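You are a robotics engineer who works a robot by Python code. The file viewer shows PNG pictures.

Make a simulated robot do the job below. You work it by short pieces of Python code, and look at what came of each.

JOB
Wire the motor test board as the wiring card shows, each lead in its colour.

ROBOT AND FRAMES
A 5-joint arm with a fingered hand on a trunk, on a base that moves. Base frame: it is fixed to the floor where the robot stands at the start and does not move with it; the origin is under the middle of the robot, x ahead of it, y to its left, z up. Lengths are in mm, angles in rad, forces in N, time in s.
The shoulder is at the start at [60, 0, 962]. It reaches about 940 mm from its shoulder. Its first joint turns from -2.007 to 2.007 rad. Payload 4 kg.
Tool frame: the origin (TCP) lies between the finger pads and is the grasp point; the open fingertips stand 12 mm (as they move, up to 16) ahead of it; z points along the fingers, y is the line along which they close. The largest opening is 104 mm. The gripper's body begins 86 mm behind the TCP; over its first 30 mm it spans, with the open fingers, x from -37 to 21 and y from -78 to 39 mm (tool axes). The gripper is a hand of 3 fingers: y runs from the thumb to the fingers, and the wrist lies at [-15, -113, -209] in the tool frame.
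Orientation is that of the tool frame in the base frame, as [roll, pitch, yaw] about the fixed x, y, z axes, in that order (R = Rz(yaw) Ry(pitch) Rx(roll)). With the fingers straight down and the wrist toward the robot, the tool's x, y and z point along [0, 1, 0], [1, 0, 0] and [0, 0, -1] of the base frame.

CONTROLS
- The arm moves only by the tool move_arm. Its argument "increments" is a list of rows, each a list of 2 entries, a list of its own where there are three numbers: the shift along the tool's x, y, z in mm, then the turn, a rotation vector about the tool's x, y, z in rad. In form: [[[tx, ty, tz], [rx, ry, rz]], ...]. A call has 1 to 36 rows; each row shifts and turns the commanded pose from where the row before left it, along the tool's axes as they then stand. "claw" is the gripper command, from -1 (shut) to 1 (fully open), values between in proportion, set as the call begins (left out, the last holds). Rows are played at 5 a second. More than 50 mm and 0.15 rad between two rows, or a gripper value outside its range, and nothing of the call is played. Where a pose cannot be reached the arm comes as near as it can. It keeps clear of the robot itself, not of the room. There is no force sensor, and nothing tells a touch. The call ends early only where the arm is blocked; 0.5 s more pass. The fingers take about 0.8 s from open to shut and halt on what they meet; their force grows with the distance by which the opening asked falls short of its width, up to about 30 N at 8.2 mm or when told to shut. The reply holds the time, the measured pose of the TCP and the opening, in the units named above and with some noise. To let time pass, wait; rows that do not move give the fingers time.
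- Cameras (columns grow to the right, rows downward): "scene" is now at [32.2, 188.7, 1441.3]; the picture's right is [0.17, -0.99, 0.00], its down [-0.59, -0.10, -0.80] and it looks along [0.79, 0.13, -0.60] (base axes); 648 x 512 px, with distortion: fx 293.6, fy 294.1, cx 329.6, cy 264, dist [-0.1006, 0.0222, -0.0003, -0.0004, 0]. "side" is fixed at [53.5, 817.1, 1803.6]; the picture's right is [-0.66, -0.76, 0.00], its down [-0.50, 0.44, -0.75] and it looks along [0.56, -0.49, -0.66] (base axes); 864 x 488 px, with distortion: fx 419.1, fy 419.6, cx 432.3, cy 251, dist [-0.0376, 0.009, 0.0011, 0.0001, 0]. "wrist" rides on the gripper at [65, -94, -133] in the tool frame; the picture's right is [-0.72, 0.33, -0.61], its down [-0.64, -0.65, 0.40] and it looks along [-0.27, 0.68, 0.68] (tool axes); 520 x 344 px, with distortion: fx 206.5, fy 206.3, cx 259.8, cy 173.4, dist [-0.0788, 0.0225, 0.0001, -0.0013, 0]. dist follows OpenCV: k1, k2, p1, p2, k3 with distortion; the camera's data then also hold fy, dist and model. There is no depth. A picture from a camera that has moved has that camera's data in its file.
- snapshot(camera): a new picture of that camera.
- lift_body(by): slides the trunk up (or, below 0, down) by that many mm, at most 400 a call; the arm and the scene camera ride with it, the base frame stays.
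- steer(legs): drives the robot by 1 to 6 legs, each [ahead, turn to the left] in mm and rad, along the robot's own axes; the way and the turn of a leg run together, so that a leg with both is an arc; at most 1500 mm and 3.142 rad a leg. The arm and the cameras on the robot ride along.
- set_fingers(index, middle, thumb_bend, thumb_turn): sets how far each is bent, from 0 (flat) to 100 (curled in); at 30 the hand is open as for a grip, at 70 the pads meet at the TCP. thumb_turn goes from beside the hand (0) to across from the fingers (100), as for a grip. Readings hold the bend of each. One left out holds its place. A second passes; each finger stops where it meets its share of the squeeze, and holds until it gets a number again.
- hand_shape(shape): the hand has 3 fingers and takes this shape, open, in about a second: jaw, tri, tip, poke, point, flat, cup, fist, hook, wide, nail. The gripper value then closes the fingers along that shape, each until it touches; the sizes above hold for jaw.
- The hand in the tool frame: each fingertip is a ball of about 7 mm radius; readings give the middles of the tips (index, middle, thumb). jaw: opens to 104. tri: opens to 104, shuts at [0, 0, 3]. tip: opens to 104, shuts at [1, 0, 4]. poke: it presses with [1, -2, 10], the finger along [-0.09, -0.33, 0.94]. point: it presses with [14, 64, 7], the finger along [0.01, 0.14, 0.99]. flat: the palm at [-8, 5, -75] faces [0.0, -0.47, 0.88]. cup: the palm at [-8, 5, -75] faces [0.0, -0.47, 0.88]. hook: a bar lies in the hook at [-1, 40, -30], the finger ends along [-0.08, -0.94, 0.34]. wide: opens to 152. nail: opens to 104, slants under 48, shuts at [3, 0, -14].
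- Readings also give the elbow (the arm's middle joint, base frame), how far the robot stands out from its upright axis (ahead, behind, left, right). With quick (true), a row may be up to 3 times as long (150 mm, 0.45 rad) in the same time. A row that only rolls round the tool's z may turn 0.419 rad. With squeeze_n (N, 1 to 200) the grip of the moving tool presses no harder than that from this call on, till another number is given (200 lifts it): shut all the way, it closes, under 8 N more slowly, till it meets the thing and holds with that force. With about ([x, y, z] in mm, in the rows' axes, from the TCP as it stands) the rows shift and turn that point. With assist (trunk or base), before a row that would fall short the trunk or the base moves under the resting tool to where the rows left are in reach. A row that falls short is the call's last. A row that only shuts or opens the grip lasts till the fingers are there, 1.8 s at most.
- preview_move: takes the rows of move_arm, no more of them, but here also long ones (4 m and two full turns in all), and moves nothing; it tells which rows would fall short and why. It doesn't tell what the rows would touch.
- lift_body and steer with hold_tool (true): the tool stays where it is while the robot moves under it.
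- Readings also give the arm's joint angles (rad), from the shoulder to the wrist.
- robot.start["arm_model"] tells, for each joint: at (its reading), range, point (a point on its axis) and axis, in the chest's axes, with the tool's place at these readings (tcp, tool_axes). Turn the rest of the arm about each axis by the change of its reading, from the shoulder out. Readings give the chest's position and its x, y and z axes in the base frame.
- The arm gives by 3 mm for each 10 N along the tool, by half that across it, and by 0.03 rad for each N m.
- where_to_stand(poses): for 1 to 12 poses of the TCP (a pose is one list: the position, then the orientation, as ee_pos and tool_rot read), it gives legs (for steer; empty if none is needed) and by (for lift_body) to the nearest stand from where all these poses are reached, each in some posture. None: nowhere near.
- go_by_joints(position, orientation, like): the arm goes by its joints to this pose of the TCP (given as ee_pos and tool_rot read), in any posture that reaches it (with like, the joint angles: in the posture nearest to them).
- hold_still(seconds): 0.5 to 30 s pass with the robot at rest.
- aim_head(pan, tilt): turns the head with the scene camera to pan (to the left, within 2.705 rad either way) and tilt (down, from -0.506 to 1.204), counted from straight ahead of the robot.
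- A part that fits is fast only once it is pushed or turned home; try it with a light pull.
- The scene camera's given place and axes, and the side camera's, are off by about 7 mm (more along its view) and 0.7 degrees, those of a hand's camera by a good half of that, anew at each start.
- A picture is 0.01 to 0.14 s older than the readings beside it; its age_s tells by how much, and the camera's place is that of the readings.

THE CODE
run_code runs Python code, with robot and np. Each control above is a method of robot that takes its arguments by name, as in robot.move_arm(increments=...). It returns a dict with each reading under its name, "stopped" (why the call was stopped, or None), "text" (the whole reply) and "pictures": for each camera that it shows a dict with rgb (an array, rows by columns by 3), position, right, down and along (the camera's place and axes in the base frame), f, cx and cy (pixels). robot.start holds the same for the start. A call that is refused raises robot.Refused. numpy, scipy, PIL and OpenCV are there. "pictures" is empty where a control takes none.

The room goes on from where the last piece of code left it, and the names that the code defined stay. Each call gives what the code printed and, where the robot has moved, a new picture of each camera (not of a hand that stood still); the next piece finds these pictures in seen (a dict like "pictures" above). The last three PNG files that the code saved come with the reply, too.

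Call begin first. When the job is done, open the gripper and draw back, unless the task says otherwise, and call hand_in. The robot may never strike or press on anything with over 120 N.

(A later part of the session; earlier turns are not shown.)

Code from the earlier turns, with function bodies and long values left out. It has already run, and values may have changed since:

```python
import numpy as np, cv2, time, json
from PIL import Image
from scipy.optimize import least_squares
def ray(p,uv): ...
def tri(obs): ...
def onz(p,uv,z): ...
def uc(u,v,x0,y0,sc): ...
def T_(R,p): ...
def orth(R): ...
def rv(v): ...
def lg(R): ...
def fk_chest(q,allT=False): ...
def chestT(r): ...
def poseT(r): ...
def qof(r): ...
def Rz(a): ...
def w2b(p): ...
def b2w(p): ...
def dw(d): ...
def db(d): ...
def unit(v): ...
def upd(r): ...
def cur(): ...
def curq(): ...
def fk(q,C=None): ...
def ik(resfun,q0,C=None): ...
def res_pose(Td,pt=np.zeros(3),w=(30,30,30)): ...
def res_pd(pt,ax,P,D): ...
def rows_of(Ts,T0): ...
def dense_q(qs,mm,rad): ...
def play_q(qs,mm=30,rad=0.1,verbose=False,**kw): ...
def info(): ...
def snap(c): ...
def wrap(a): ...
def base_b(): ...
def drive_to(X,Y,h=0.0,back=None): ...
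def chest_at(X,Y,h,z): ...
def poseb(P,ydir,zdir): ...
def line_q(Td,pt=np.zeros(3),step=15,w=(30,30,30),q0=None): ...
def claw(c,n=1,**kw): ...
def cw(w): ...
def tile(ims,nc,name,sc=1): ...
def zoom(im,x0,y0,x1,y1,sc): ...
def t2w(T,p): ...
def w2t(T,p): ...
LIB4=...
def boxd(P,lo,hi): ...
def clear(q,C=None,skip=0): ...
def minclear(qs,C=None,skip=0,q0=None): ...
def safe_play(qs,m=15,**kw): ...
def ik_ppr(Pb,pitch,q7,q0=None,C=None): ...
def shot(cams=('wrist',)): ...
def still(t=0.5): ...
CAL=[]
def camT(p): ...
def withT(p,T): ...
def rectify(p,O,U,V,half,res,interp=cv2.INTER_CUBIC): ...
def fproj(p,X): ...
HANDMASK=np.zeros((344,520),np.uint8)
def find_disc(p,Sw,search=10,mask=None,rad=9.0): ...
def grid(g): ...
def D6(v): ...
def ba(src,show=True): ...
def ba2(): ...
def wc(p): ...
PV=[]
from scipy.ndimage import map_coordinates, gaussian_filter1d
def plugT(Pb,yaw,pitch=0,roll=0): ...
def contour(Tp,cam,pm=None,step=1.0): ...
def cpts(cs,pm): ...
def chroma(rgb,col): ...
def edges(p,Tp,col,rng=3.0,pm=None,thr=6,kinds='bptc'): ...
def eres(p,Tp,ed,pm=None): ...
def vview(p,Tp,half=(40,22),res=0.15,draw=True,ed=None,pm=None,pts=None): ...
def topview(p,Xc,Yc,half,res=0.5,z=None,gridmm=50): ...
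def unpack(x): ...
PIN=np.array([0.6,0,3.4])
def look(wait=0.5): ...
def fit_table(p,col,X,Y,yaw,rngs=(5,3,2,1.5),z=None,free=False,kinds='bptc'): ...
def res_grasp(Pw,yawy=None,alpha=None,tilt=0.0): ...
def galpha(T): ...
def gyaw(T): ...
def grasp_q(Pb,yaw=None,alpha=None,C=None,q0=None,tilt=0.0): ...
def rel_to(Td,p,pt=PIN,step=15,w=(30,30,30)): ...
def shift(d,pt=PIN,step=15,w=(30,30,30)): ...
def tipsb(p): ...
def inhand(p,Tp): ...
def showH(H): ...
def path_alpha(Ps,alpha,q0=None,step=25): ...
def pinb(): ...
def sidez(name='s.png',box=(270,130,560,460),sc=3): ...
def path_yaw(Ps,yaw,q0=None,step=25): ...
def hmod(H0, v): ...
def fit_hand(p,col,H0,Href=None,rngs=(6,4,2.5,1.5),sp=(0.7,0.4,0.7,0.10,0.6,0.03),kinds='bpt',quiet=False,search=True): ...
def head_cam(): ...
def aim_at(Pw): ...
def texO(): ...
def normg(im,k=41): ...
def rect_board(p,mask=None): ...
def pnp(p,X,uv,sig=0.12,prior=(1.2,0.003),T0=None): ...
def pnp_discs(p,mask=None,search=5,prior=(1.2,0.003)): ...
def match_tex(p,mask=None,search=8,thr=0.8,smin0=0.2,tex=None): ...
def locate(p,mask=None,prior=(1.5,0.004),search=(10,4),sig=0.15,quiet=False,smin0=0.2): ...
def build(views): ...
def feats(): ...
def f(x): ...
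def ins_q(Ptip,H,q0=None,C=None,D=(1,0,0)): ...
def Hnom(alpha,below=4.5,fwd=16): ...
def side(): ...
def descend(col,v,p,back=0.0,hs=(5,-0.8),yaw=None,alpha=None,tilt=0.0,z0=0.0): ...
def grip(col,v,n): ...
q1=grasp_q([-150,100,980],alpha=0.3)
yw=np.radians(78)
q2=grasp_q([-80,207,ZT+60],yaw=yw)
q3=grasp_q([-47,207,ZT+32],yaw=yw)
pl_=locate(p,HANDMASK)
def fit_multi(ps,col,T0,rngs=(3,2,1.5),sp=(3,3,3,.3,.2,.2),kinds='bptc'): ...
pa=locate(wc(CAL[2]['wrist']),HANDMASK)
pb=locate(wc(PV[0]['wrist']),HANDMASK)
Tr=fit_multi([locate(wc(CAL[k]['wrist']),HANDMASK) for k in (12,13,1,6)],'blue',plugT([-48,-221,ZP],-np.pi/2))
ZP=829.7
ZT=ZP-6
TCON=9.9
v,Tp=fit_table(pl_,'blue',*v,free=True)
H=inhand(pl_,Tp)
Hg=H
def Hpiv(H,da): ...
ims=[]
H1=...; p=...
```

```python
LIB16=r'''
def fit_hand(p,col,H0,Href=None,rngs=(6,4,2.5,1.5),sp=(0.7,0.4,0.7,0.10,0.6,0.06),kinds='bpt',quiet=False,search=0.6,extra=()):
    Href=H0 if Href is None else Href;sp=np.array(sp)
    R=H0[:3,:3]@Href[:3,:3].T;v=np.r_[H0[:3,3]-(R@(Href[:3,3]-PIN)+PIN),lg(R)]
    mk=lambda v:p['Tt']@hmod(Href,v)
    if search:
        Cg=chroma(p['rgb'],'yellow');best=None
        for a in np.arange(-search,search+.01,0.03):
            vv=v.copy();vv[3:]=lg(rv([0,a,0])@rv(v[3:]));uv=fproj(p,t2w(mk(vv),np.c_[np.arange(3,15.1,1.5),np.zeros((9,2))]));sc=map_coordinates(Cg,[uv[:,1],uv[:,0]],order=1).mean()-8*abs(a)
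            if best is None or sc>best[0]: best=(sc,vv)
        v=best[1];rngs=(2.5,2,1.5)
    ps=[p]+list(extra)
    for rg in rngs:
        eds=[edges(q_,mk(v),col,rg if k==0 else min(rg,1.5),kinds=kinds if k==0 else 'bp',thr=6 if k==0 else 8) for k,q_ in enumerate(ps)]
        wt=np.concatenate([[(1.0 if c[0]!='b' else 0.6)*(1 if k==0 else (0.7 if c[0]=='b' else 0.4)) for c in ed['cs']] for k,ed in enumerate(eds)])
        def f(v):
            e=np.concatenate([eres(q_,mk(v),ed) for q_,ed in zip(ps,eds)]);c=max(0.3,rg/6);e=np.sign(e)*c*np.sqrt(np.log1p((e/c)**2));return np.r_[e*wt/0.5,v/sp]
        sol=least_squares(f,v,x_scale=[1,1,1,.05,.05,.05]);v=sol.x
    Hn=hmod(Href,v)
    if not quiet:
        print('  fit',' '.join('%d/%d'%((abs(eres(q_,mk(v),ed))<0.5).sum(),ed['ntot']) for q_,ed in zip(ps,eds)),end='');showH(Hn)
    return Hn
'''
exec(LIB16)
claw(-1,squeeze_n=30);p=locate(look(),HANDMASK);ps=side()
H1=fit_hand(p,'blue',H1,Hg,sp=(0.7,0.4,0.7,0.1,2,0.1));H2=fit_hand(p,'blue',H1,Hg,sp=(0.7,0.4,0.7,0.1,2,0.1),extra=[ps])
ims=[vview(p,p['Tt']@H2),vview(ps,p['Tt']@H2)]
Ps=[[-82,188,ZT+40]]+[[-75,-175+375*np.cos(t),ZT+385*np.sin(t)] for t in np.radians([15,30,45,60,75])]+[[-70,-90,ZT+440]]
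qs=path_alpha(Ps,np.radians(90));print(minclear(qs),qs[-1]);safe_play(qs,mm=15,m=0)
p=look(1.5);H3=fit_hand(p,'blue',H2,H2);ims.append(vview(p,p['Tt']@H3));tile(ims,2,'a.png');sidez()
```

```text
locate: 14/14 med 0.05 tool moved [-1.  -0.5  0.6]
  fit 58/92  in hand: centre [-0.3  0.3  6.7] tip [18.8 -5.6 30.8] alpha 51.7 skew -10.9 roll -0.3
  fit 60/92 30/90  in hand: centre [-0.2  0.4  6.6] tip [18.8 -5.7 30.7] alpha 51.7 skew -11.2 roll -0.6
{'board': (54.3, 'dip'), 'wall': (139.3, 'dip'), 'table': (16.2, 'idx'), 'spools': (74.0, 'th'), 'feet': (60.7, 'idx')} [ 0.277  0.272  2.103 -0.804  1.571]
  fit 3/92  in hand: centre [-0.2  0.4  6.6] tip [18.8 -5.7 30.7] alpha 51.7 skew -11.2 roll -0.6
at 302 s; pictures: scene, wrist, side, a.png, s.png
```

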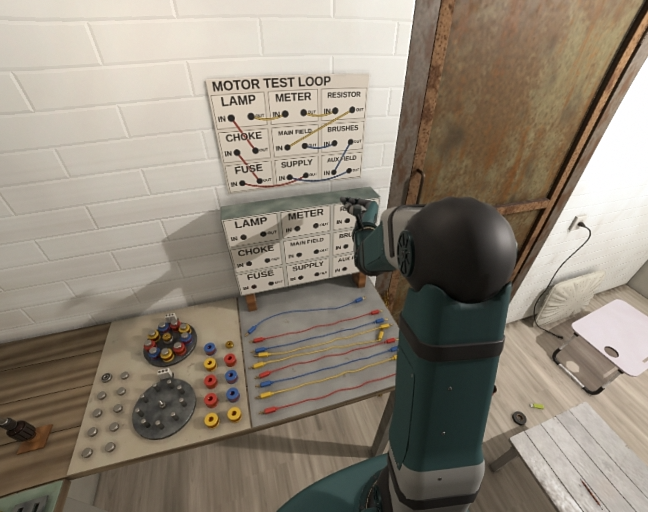

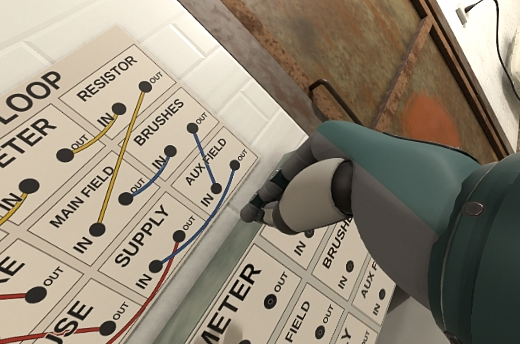

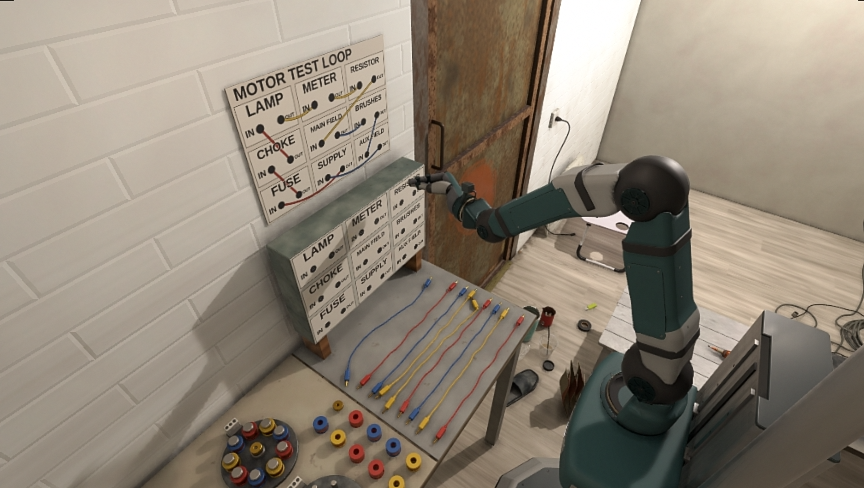

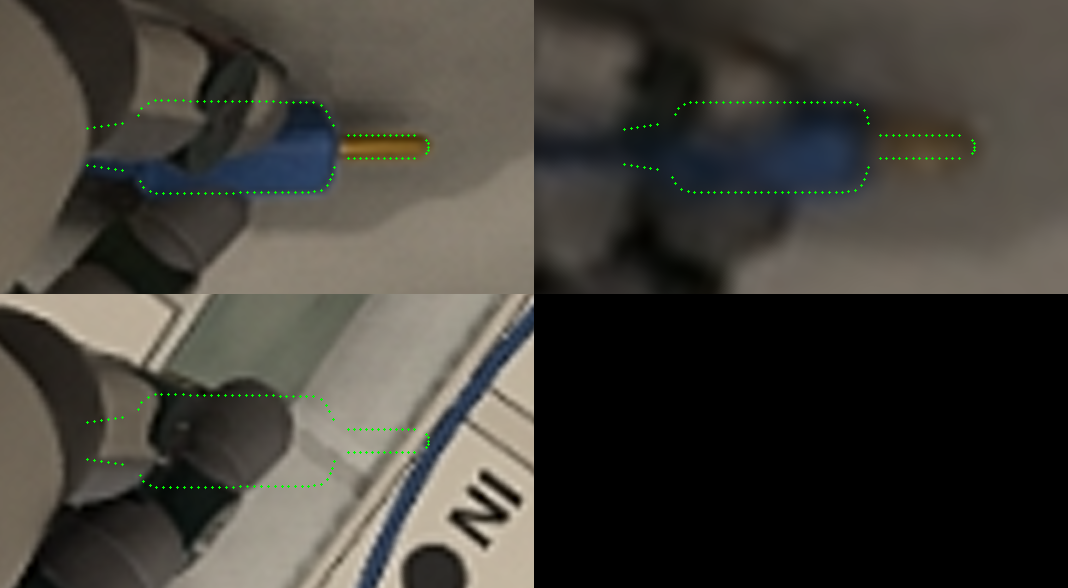

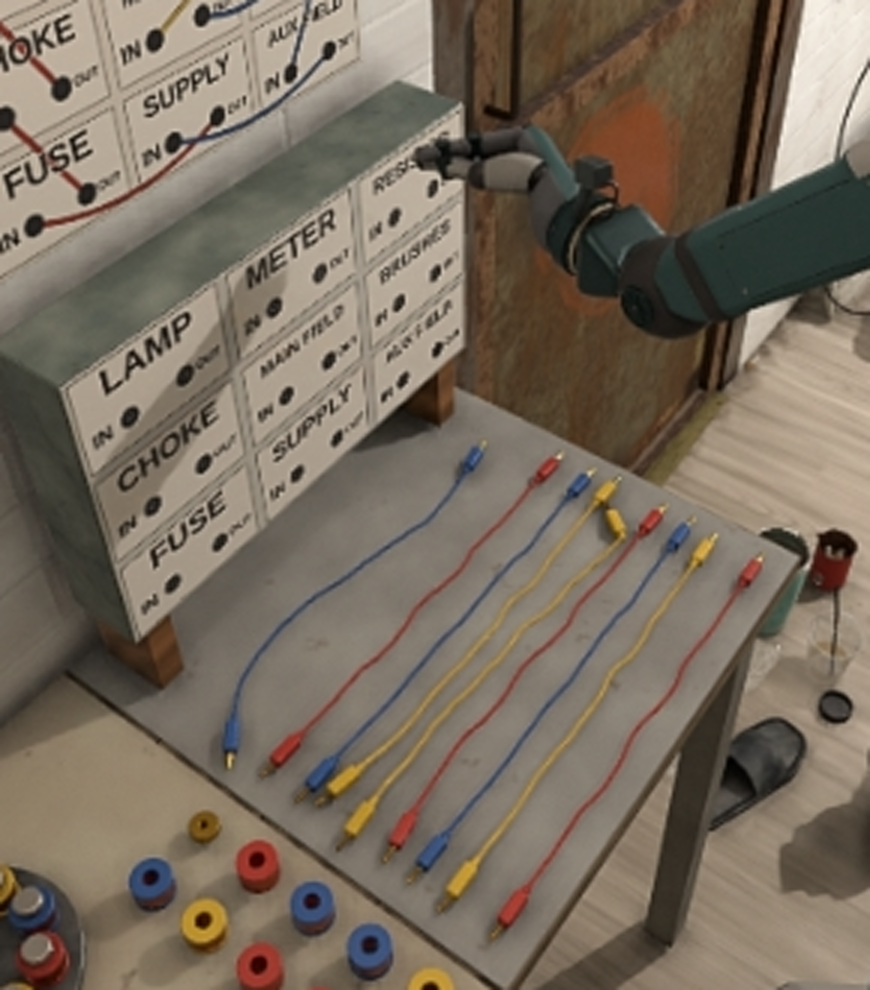

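```python
claw(cw(13),squeeze_n=12)
qs=path_alpha([[-110,0,1050],[-92,70,ZT+40]],np.radians(62));safe_play(qs,m=5)
for al in (45,62,70):
    q=grasp_q([-92,70,ZT+14],alpha=np.radians(al),q0=curq());print(al,clear(grasp_q([-92,70,ZT+8],alpha=np.radians(al),q0=curq()),skip=2)['table'])
    p=locate(look(),HANDMASK,quiet=True);qs=path_alpha([[-92,70,ZT+25]],np.radians(al));play_q(qs);p=locate(look(),HANDMASK,quiet=True)
    play_q(rel_to(fk(q),p),mm=6);out=[]
    for i in range(6):
        p=locate(look(),HANDMASK,quiet=True);out.append(round(w2b(t2w(p['Tt'],PIN))[2]-ZT,1))
        if i<5: play_q(shift([0,0,-1.8]))
        if i>1 and out[-2]-out[-1]<0.5: break
    print(out,p['n'],p['r']['fingertips']);play_q(shift([0,0,15]))
p=look();ps=side();Image.fromarray(topview(ps,-130,50,(240,130),0.6)).save('a.png')
```

```text
45 (8.3, 'dip')
[np.float64(14.4), np.float64(11.9), np.float64(10.5), np.float64(10.1)] 38 [[0.2, 13.3, 3.8], [-9.0, -2.4, -47.4], [0.8, -13.9, 3.4]]
62 (5.8, 'mpip')
[np.float64(15.1), np.float64(13.0), np.float64(10.9), np.float64(9.1), np.float64(8.7)] 39 [[-0.5, 13.3, 4.1], [-9.0, -2.4, -47.4], [1.3, -14.5, 2.6]]
70 (0.8, 'mpip')
[np.float64(14.0), np.float64(11.5), np.float64(10.4), np.float64(8.9), np.float64(8.1), np.float64(7.5)] 42 [[1.5, 10.6, 2.9], [-9.2, -3.5, -47.2], [1.3, -11.8, 3.1]]
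at 337 s; pictures: scene, wrist, side, a.png
```

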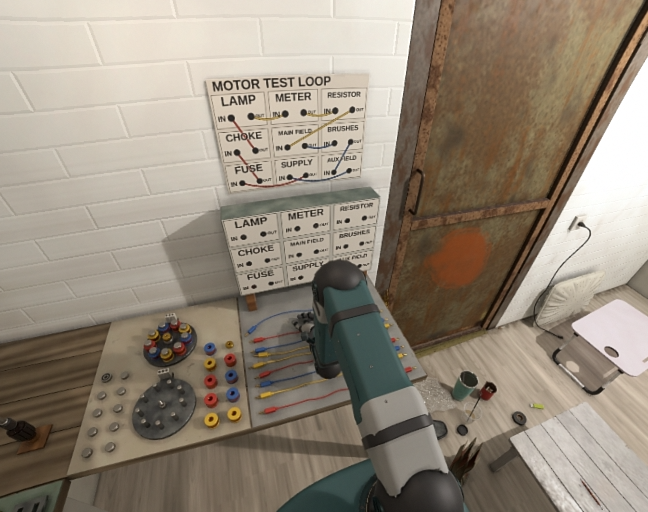

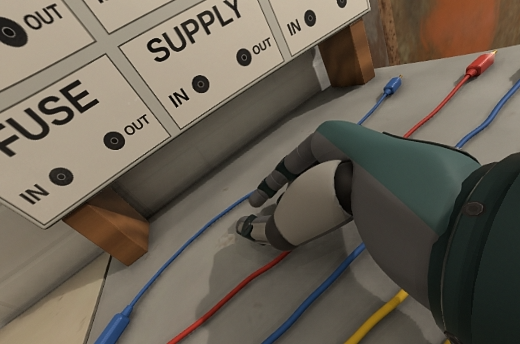

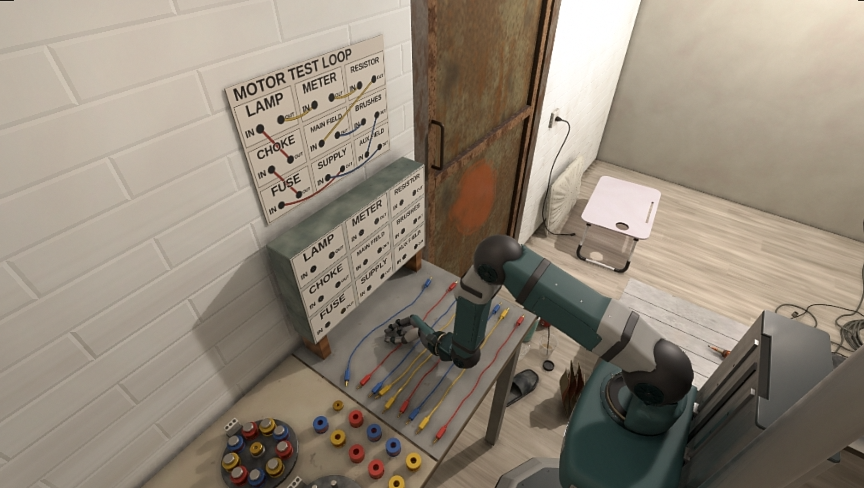

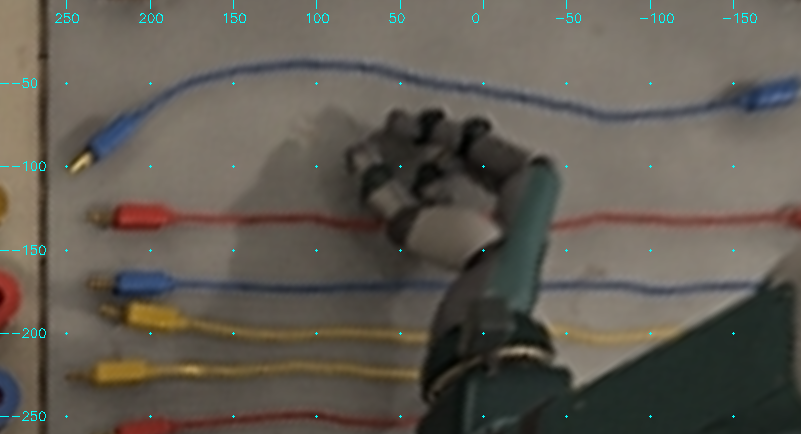

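```python
LIB17=r'''
def hc(al): return float(np.interp(al,[-30,0,30,45,62,70],[10.3,9.7,10.3,10.2,8.8,7.8]))
def lk(wait=0.5,quiet=True):
    p=look(wait)
    try:
        p2=locate(p,HANDMASK,quiet=quiet)
        if p2['n']>=8: return p2
    except Exception as e: print('locate failed',e)
    p['n']=0;return p
def descend(col,v,p,back=0.0,hs=(5,-1.0),yaw=None,alpha=None,tilt=0.0,z0=0.0):
    for h in hs:
        d=np.array([np.cos(v[2]),np.sin(v[2]),0]);Pb=np.array([v[0],v[1],ZT+hc(galpha(p['Tt']))+h+z0])-back*d
        q=grasp_q(Pb,yaw=(None if alpha is not None else (v[2] if yaw is None else yaw)),alpha=alpha,q0=curq(),tilt=tilt);Td=fk(q)
        play_q(rel_to(Td,p),mm=8,rad=0.05);p=lk();v,Tp=fit_table(p,col,*v,rngs=(3,2,1.5),z=ZP+z0)
        d=np.array([np.cos(v[2]),np.sin(v[2]),0]);m=w2b(t2w(p['Tt'],PIN))-[v[0],v[1],ZT]
        print('  n',p['n'],'pinch along %.1f across %.1f height %.1f'%(m@d,m@np.cross([0,0,1],d),m[2]),'alpha %.1f skew %.1f'%(galpha(p['Tt']),gyaw(p['Tt'])-np.degrees(v[2])))
    return v,Tp,p
def grip(col,v,n):
    claw(-1,squeeze_n=n);p=lk(1.0);r=p['r'];print('  width',r['width'],r['fingertips'][0],r['fingertips'][2])
    v,Tp=fit_table(p,col,*v,free=True);H=inhand(p,Tp);showH(H);return v,H,p
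def Hpiv(H,da): return hmod(H,np.array([0,0,0,0,-da,0]))
def pivot_path(p,P1,al1,dh=0.3):
    """hand leans to al1 (deg) about the pinch, tips on the table; offsets taken from picture p"""
    off=w2b(t2w(fk(curq()),PIN))-w2b(t2w(p['Tt'],PIN));P0=w2b(t2w(p['Tt'],PIN));a0=galpha(fk(curq()));q=curq();qs=[]
    n=int(max(2,abs(al1-a0)/3,np.hypot(P1[0]-P0[0],P1[1]-P0[1])/8))
    for k in range(1,n+1):
        t=k/n;al=a0+(al1-a0)*t;P=np.array([P0[0]+(P1[0]-P0[0])*t,P0[1]+(P1[1]-P0[1])*t,ZT+hc(al)+dh])+off
        q=grasp_q(P,alpha=np.radians(al),q0=q);qs.append(q)
    return qs
def flat_H(p,col,Hpred):
    """in-hand pose of a plug that lies flat on the table"""
    T=p['Tt']@Hpred;c=w2b(t2w(T,[-15,0,0]));d=db(T[:3,0]);v,Tp=fit_table(p,col,c[0],c[1],np.arctan2(d[1],d[0]),rngs=(4,3,2,1.5),kinds='bpt')
    H=inhand(p,Tp);showH(H);return v,H
'''
exec(LIB17)
claw(cw(24));yw=np.radians(128)
qs=path_yaw([[-95,120,ZT+60],[-81,221,ZT+60],[-81,221,ZT+38]],yw);print(minclear(qs),galpha(fk(qs[-1])));safe_play(qs,m=0)
p=lk();v,Tp=fit_table(p,'blue',-81,221,yw,rngs=(8,5,3,2,1.5));ims=[vview(p,Tp,half=(50,30),res=0.2)];tile(ims,1,'a.png')
```

```text
{'board': (39.2, 'mmcp'), 'wall': (124.2, 'mmcp'), 'table': (13.6, 'idx'), 'spools': (30.1, 'i2'), 'feet': (44.0, 'mpip')} -15.925075555642097
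  locate: only 1
plug at [-80.7 222.9] yaw [127.6   0.    0. ] inl 84 / 95 med 0.15
at 345 s; pictures: scene, wrist, side, a.png
```

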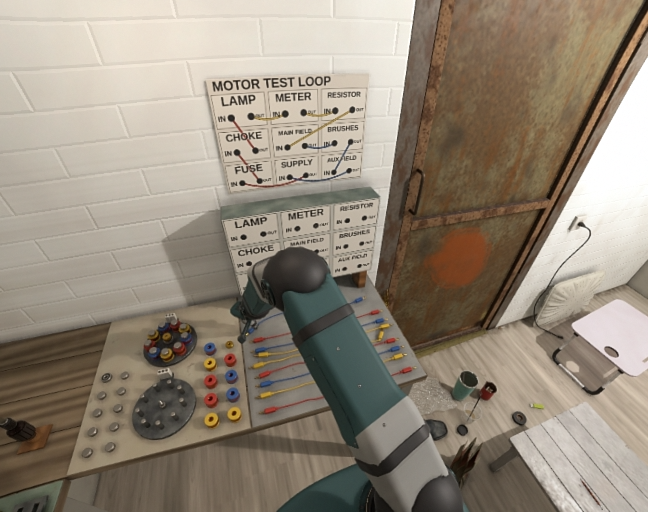

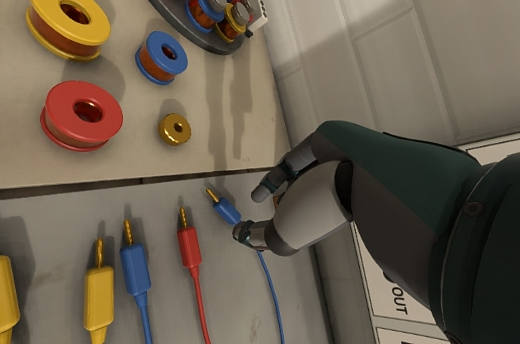

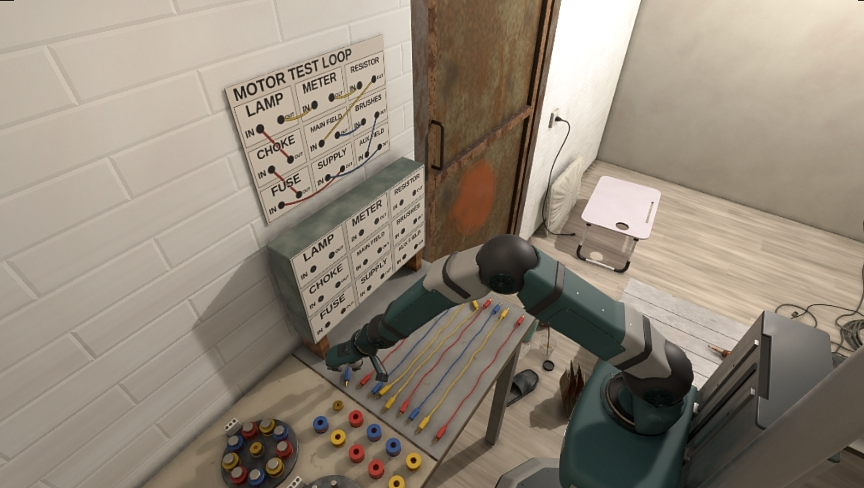

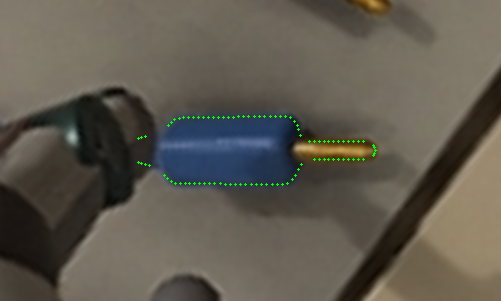

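```python
v,Tp,p=descend('blue',v,p,back=1,hs=(5,-1.5))
v,H,p=grip('blue',v,4);ims=[vview(p,p['Tt']@H)]
for al,P in [(15,(-78,205)),(42,(-76,198)),(67,(-75,195))]:
    a0=galpha(p['Tt']);qs=pivot_path(p,P,al);safe_play(qs,m=-3,mm=6,rad=0.04);p=lk()
    print(al,'n',p['n'],w2b(t2w(p['Tt'],PIN))-[0,0,ZT],p['r']['fingertips'])
    v,H=flat_H(p,'blue',Hpiv(H,np.radians(galpha(p['Tt'])-a0)));ims.append(vview(p,p['Tt']@H))
tile(ims,2,'a.png')
```

```text
locate: only 0
plug at [-81.6 224.2] yaw [127.9   0.    0. ] inl 78 / 96 med 0.11
  n 0 pinch along -0.7 across -2.2 height 14.0 alpha -15.8 skew -0.0
  locate: only 0
plug at [-79.9 225.1] yaw [128.2   0.    0. ] inl 70 / 92 med 0.15
  n 0 pinch along 0.7 across 1.2 height 10.4 alpha -15.8 skew -0.3
  locate: only 0
  width 4.6 [1.2, 9.1, 4.9] [0.1, -14.3, 3.3]
plug at [-79.7 219.3] yaw [127.   -7.8   2.2] inl 34 / 91 med 0.07
  in hand: centre [-1.5 -0.4  8.7] tip [29.5 -0.   4.4] alpha -8.0 skew 0.8 roll 2.4
15 n 16 [-78.744 204.537   9.746] [[1.1, 9.5, 5.3], [-9.0, -3.6, -53.4], [1.1, -13.1, 3.1]]
plug at [-80.  205.5] yaw [88.7  0.   0. ] inl 60 / 96 med 0.05
  in hand: centre [ 0.5 -1.3  7.2] tip [30.7 -3.5 15.3] alpha 15.0 skew -4.0 roll -0.0
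42 n 25 [-77.046 198.243  10.986] [[1.1, 9.5, 5.3], [-9.0, -3.6, -53.4], [1.1, -13.1, 3.1]]
plug at [-74.9 201.9] yaw [61.  0.  0.] inl 63 / 92 med 0.09
  in hand: centre [ 0.5  0.  10. ] tip [23.8 -0.1 30.8] alpha 41.8 skew -0.2 roll 0.1
67 n 12 [-75.41  194.204   8.558] [[1.7, 8.9, 5.1], [-8.3, -3.2, -54.4], [1.1, -13.1, 3.1]]
plug at [-73.1 198.6] yaw [55.7  0.   0. ] inl 48 / 83 med 0.11
  in hand: centre [ 0.1 -1.   8.9] tip [12.3 -3.4 37.6] alpha 67.0 skew -4.6 roll -0.2
at 365 s; pictures: scene, wrist, side, a.png
```

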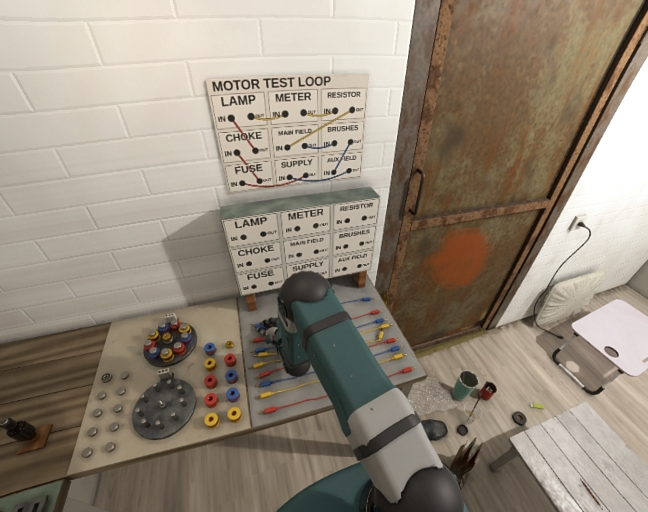

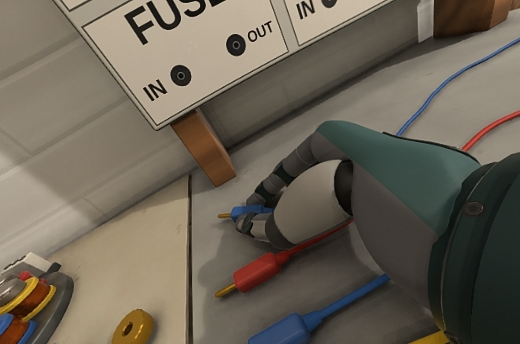

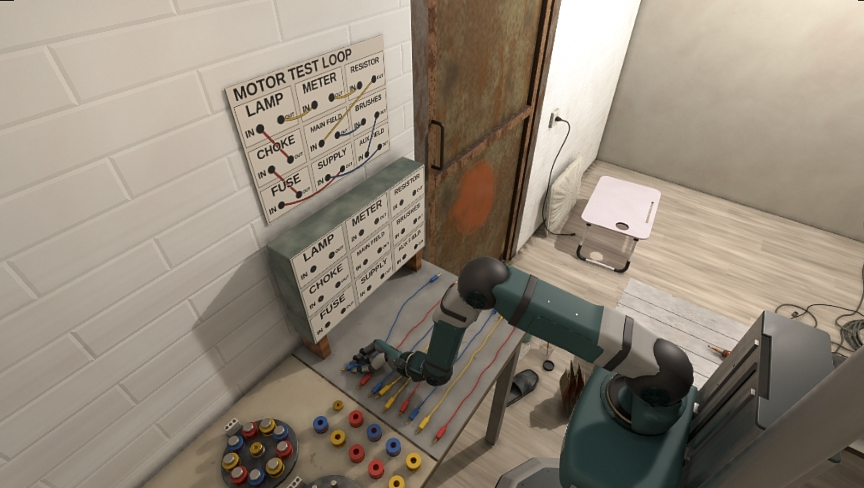

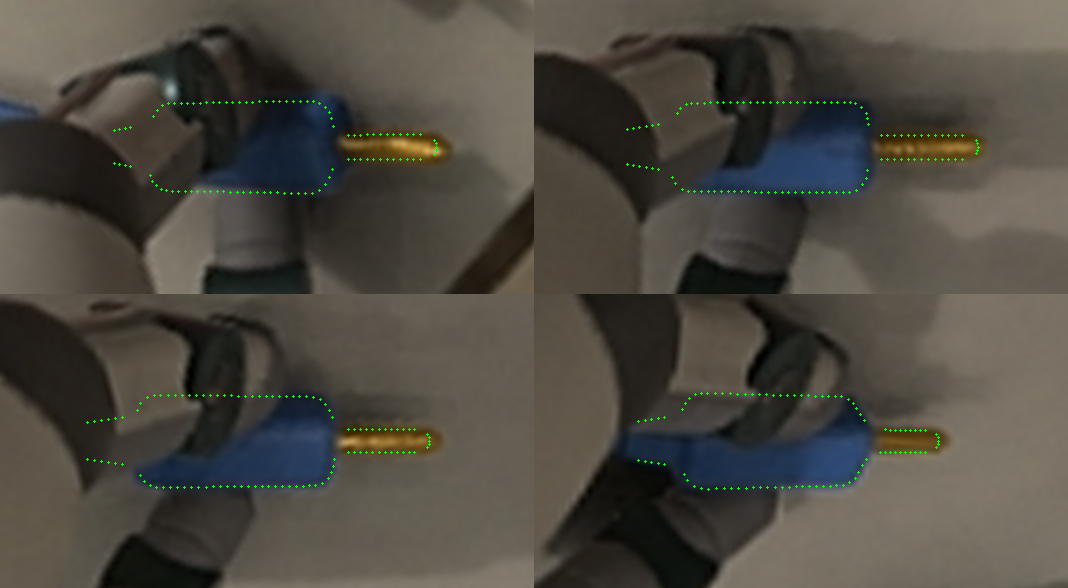

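```python
play_q(shift([0,0,-2.5]));p=lk();print(w2b(t2w(p['Tt'],PIN))-[0,0,ZT],p['r']['fingertips'])
Hg=H;H=fit_hand(p,'blue',H,Hg,sp=(1.5,0.7,1.5,0.1,2,0.1),search=0.3);ims=[vview(p,p['Tt']@H)]
claw(-1,squeeze_n=10);p=lk(1);H=fit_hand(p,'blue',H,Hg,sp=(1.5,0.7,1.5,0.1,2,0.1),search=0.3);print(p['r']['fingertips'],w2b(t2w(p['Tt']@H,[-15,0,0])),db((p['Tt']@H)[:3,0]));ims.append(vview(p,p['Tt']@H))
play_q(shift([0,0,40]),mm=8);p=lk();ps=side();H=fit_hand(p,'blue',H,Hg,sp=(1.5,0.7,1.5,0.1,2,0.1),search=0.3,extra=[ps]);print(p['r']['fingertips']);ims+=[vview(p,p['Tt']@H),vview(ps,p['Tt']@H)]
tile(ims,2,'a.png')
```

```text
[-75.851 194.185   7.938] [[1.7, 8.9, 5.1], [-8.3, -3.2, -54.4], [1.1, -13.1, 3.1]]
  fit 57/86  in hand: centre [ 0.5 -1.1  8. ] tip [13.7 -5.3 36.1] alpha 64.7 skew -7.7 roll 0.5
  fit 57/86  in hand: centre [ 0.2 -1.1  8.4] tip [13.5 -4.2 36.6] alpha 64.7 skew -5.7 roll 0.9
[[1.0, 7.0, 3.6], [-9.1, -2.5, -58.3], [1.1, -13.1, 3.1]] [-73.32  198.397 829.419] [0.547 0.836 0.043]
  fit 59/86 29/91  in hand: centre [-0.1 -1.2  8.7] tip [15.  -4.6 35.9] alpha 61.0 skew -6.2 roll -0.5
[[1.0, 8.7, 4.8], [-9.3, -1.6, -56.5], [1.1, -13.1, 3.1]]
at 370 s; pictures: scene, wrist, side, a.png
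```

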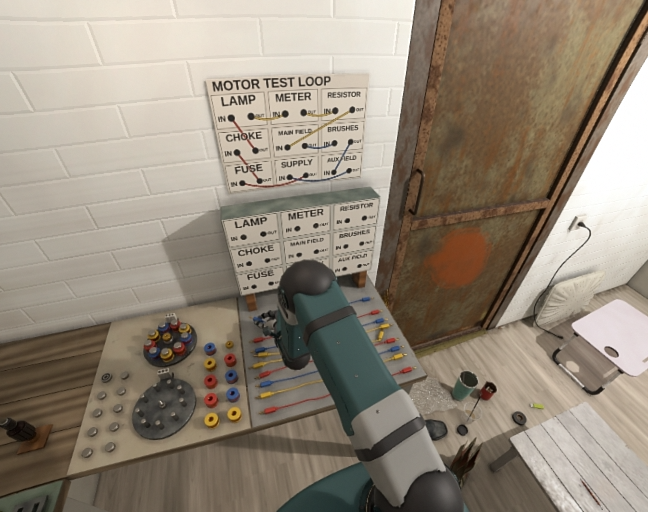

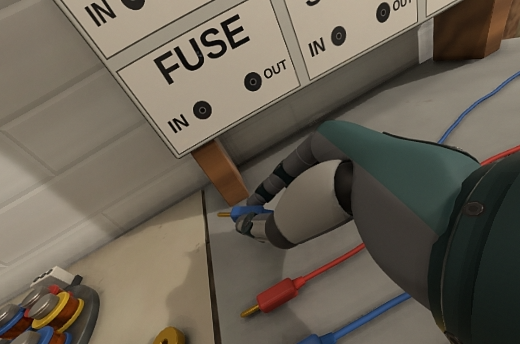

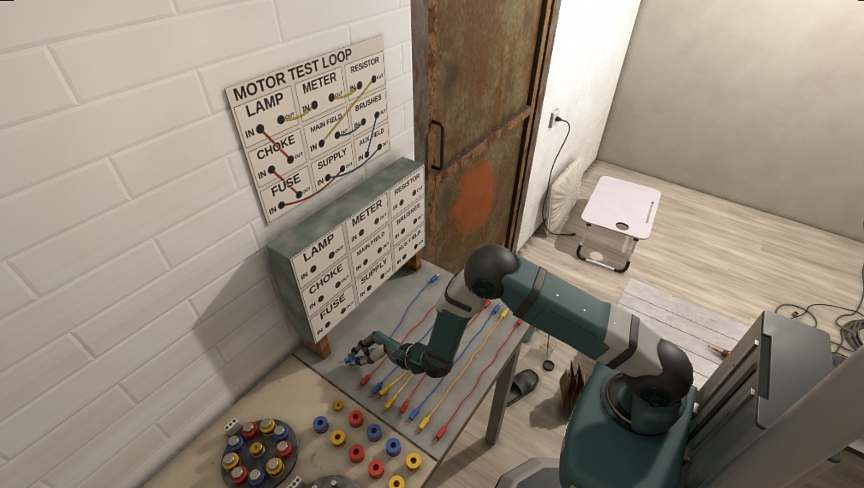

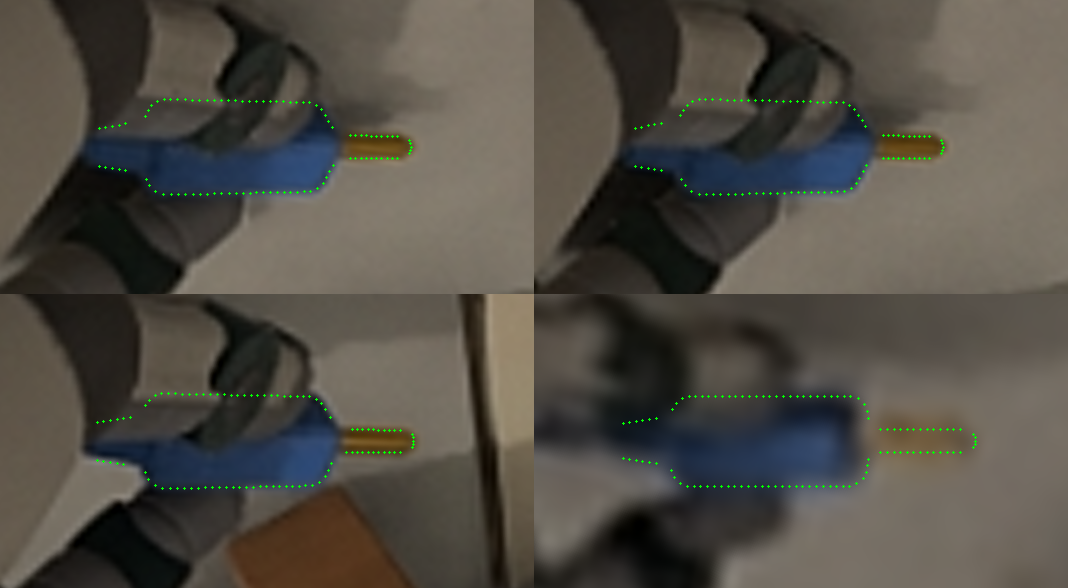

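```python
ims=[];Hr=H
for Ps,al in [([[-75,-175+375*np.cos(t),ZT+385*np.sin(t)] for t in np.radians([15,30])],72),([[-72,-175+375*np.cos(t),ZT+385*np.sin(t)] for t in np.radians([45,60])],85),([[-70,-175+375*np.cos(t),ZT+385*np.sin(t)] for t in np.radians([75])]+[[-70,-90,ZT+445]],90)]:
    qs=path_alpha(Ps,np.radians(al));safe_play(qs,mm=12,m=5);p=look(1);H=fit_hand(p,'blue',H,Hr,search=0.4);print(p['r']['width'],p['r']['fingertips']);ims.append(vview(p,p['Tt']@H))
    if p['r']['fingertips'][0][1]-p['r']['fingertips'][2][1]<17: break
tile(ims,2,'a.png');sidez()
```

```text
fit 59/88  in hand: centre [-0.2 -1.   8.8] tip [15.8 -2.9 35.6] alpha 59.2 skew -3.6 roll -1.4
3.6 [[1.0, 8.7, 4.8], [-9.2, -1.9, -56.5], [0.7, -13.2, 3.9]]
  fit 62/88  in hand: centre [ 0.2 -0.9  9. ] tip [16.7 -2.4 35.6] alpha 58.1 skew -2.8 roll -2.1
3.7 [[1.0, 8.7, 4.8], [-9.2, -1.9, -56.5], [0.7, -13.2, 3.9]]
  fit 59/88  in hand: centre [ 0.4 -0.7  8.7] tip [17.3 -2.4 34.9] alpha 57.1 skew -3.1 roll -2.2
3.6 [[1.1, 9.9, 4.5], [-9.2, -1.9, -56.5], [1.1, -12.8, 2.6]]
at 389 s; pictures: scene, wrist, side, a.png, s.png
```

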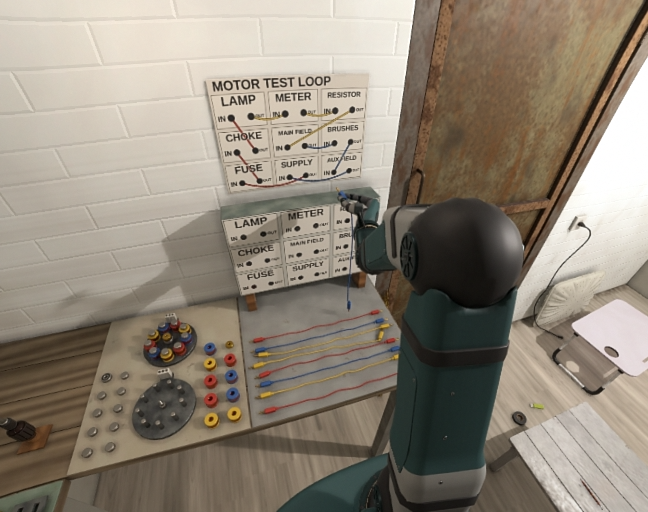

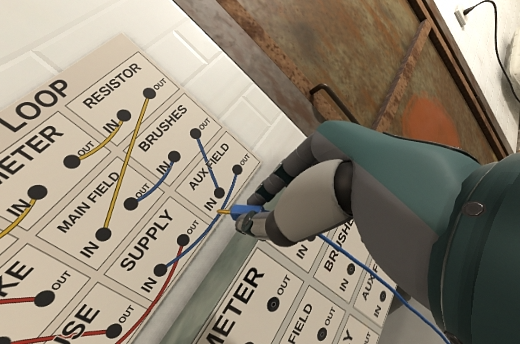

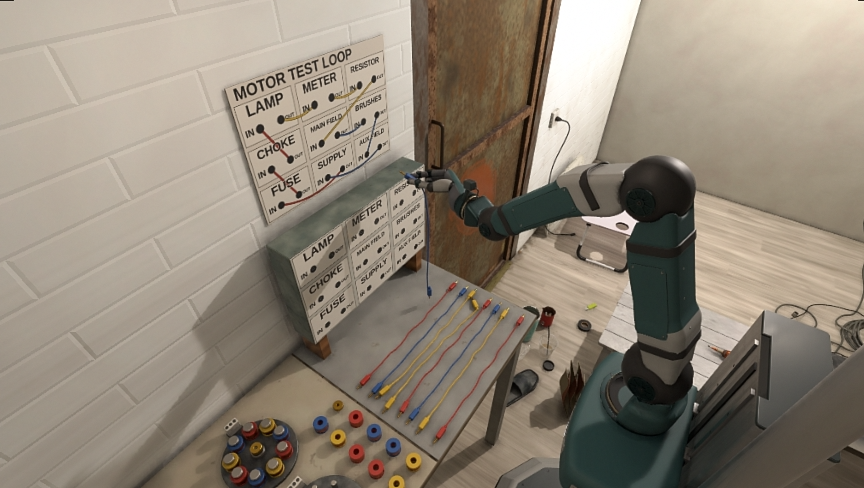

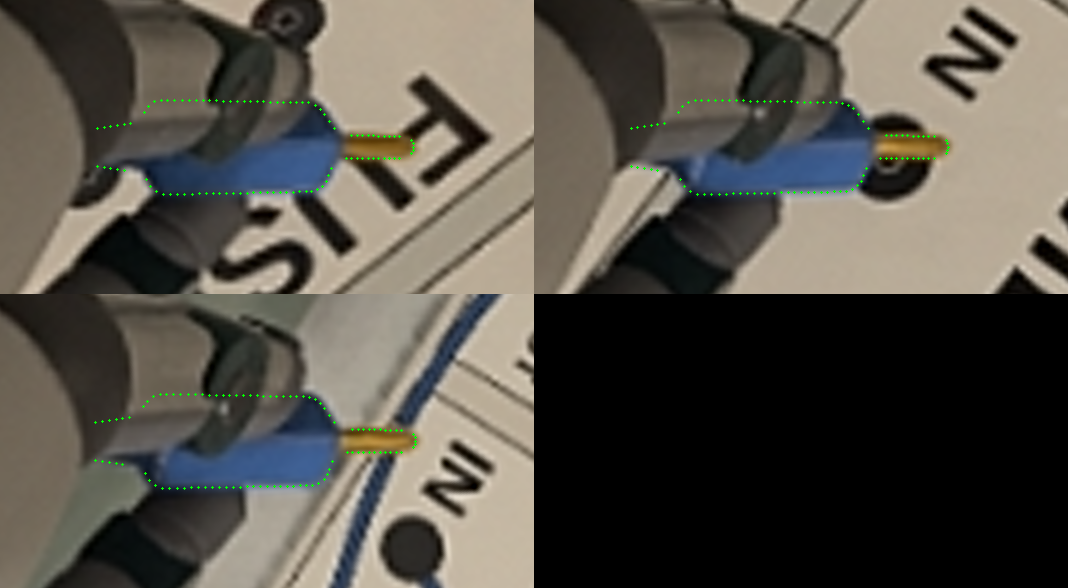

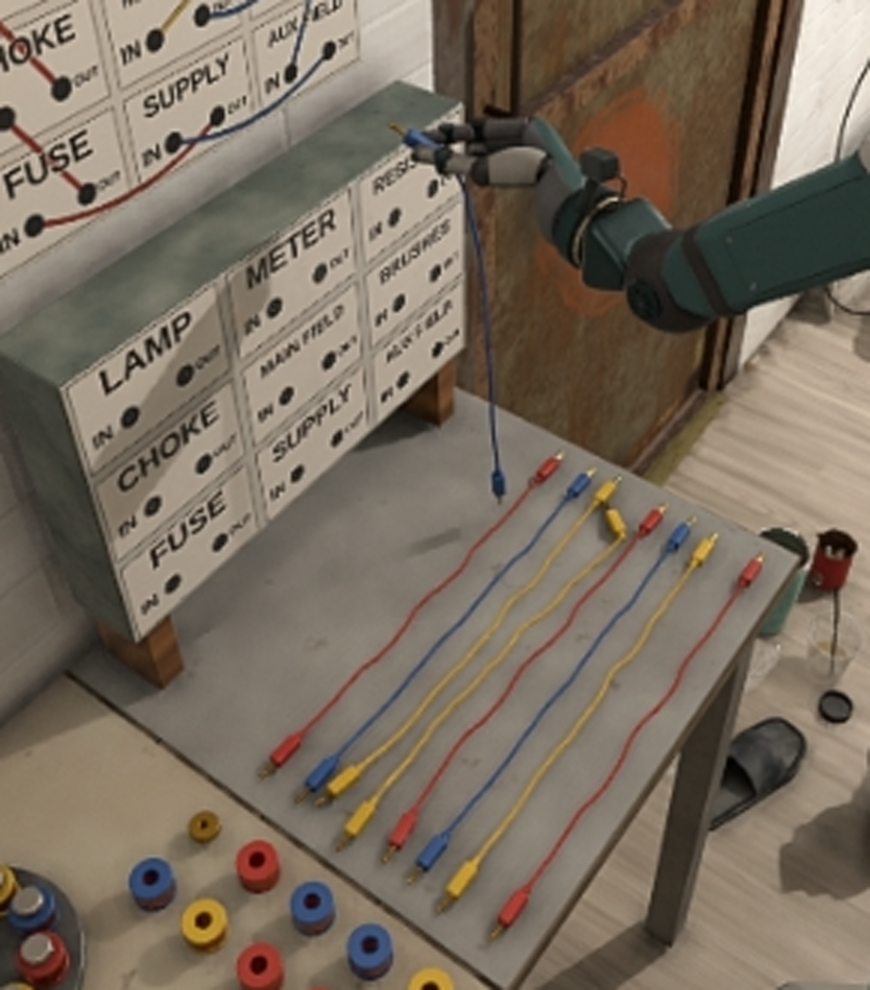

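```python
ph=snap('scene');ph0=ph
for it in range(2): ph,e=pnp_discs(ph,None,14,prior=(8,0.015));print(len(e),np.median(e))
ph=locate(ph,None,prior=(8,0.015),smin0=0.1);EH=np.linalg.inv(camT(ph0))@camT(ph);print(ph['n'],EH[:3,3],lg(EH[:3,:3]))
def head(loc=False):
    p=snap('scene');p=withT(p,camT(p)@EH)
    if loc:
        p2=locate(p,None,prior=(2,0.004),smin0=0.1)
        if p2['n']>=10: return p2
    return p
X,e=tri([(side(),uc(500,500,270,130,3)),(ph,(349,311))]);print(w2b(X),e,pinb(),w2b(X)-pinb())
```

```text
15 0.0572429981679668
15 0.06015628945732582
288 [-1.939 -1.194  2.443] [ 0.001  0.005 -0.015]
[-141.714 -101.889  883.341] [np.float64(0.09561077454209578), np.float64(0.09561077454234933)] [ -70.825  -89.972 1269.8  ] [ -70.889  -11.917 -386.459]
at 396 s; pictures: none, as the robot has not moved
```

```python
qs=path_alpha([[-58,215,1265]],np.radians(90));print(minclear(qs));safe_play(qs,mm=9);still(2)
Ps=[[-58,205,1225]]+[[-58,175-405*np.cos(t),ZT+400*np.sin(t)] for t in np.radians([85,75,60,48])]
qs=path_alpha(Ps,np.radians(80));print(minclear(qs));safe_play(qs,mm=9)
p=lk();H=fit_hand(p,'blue',H,Hr,search=0.4);sidez()
Image.fromarray(topview(side(),-130,50,(240,130),0.6)).save('a.png')
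```

```text
{'board': (58.8, 'mpip'), 'wall': (123.8, 'dip'), 'table': (375.7, 'wrist'), 'spools': (365.8, 'wrist'), 'feet': (336.0, 'mpip')}
{'board': (40.5, 'dip'), 'wall': (122.7, 'dip'), 'table': (268.8, 'wrist'), 'spools': (336.3, 'wrist'), 'feet': (213.9, 'mpip')}
  fit 58/89  in hand: centre [ 0.4 -0.9  8.9] tip [19.  -2.5 34. ] alpha 53.5 skew -2.9 roll -1.6
at 420 s; pictures: scene, wrist, side, s.png, a.png
```

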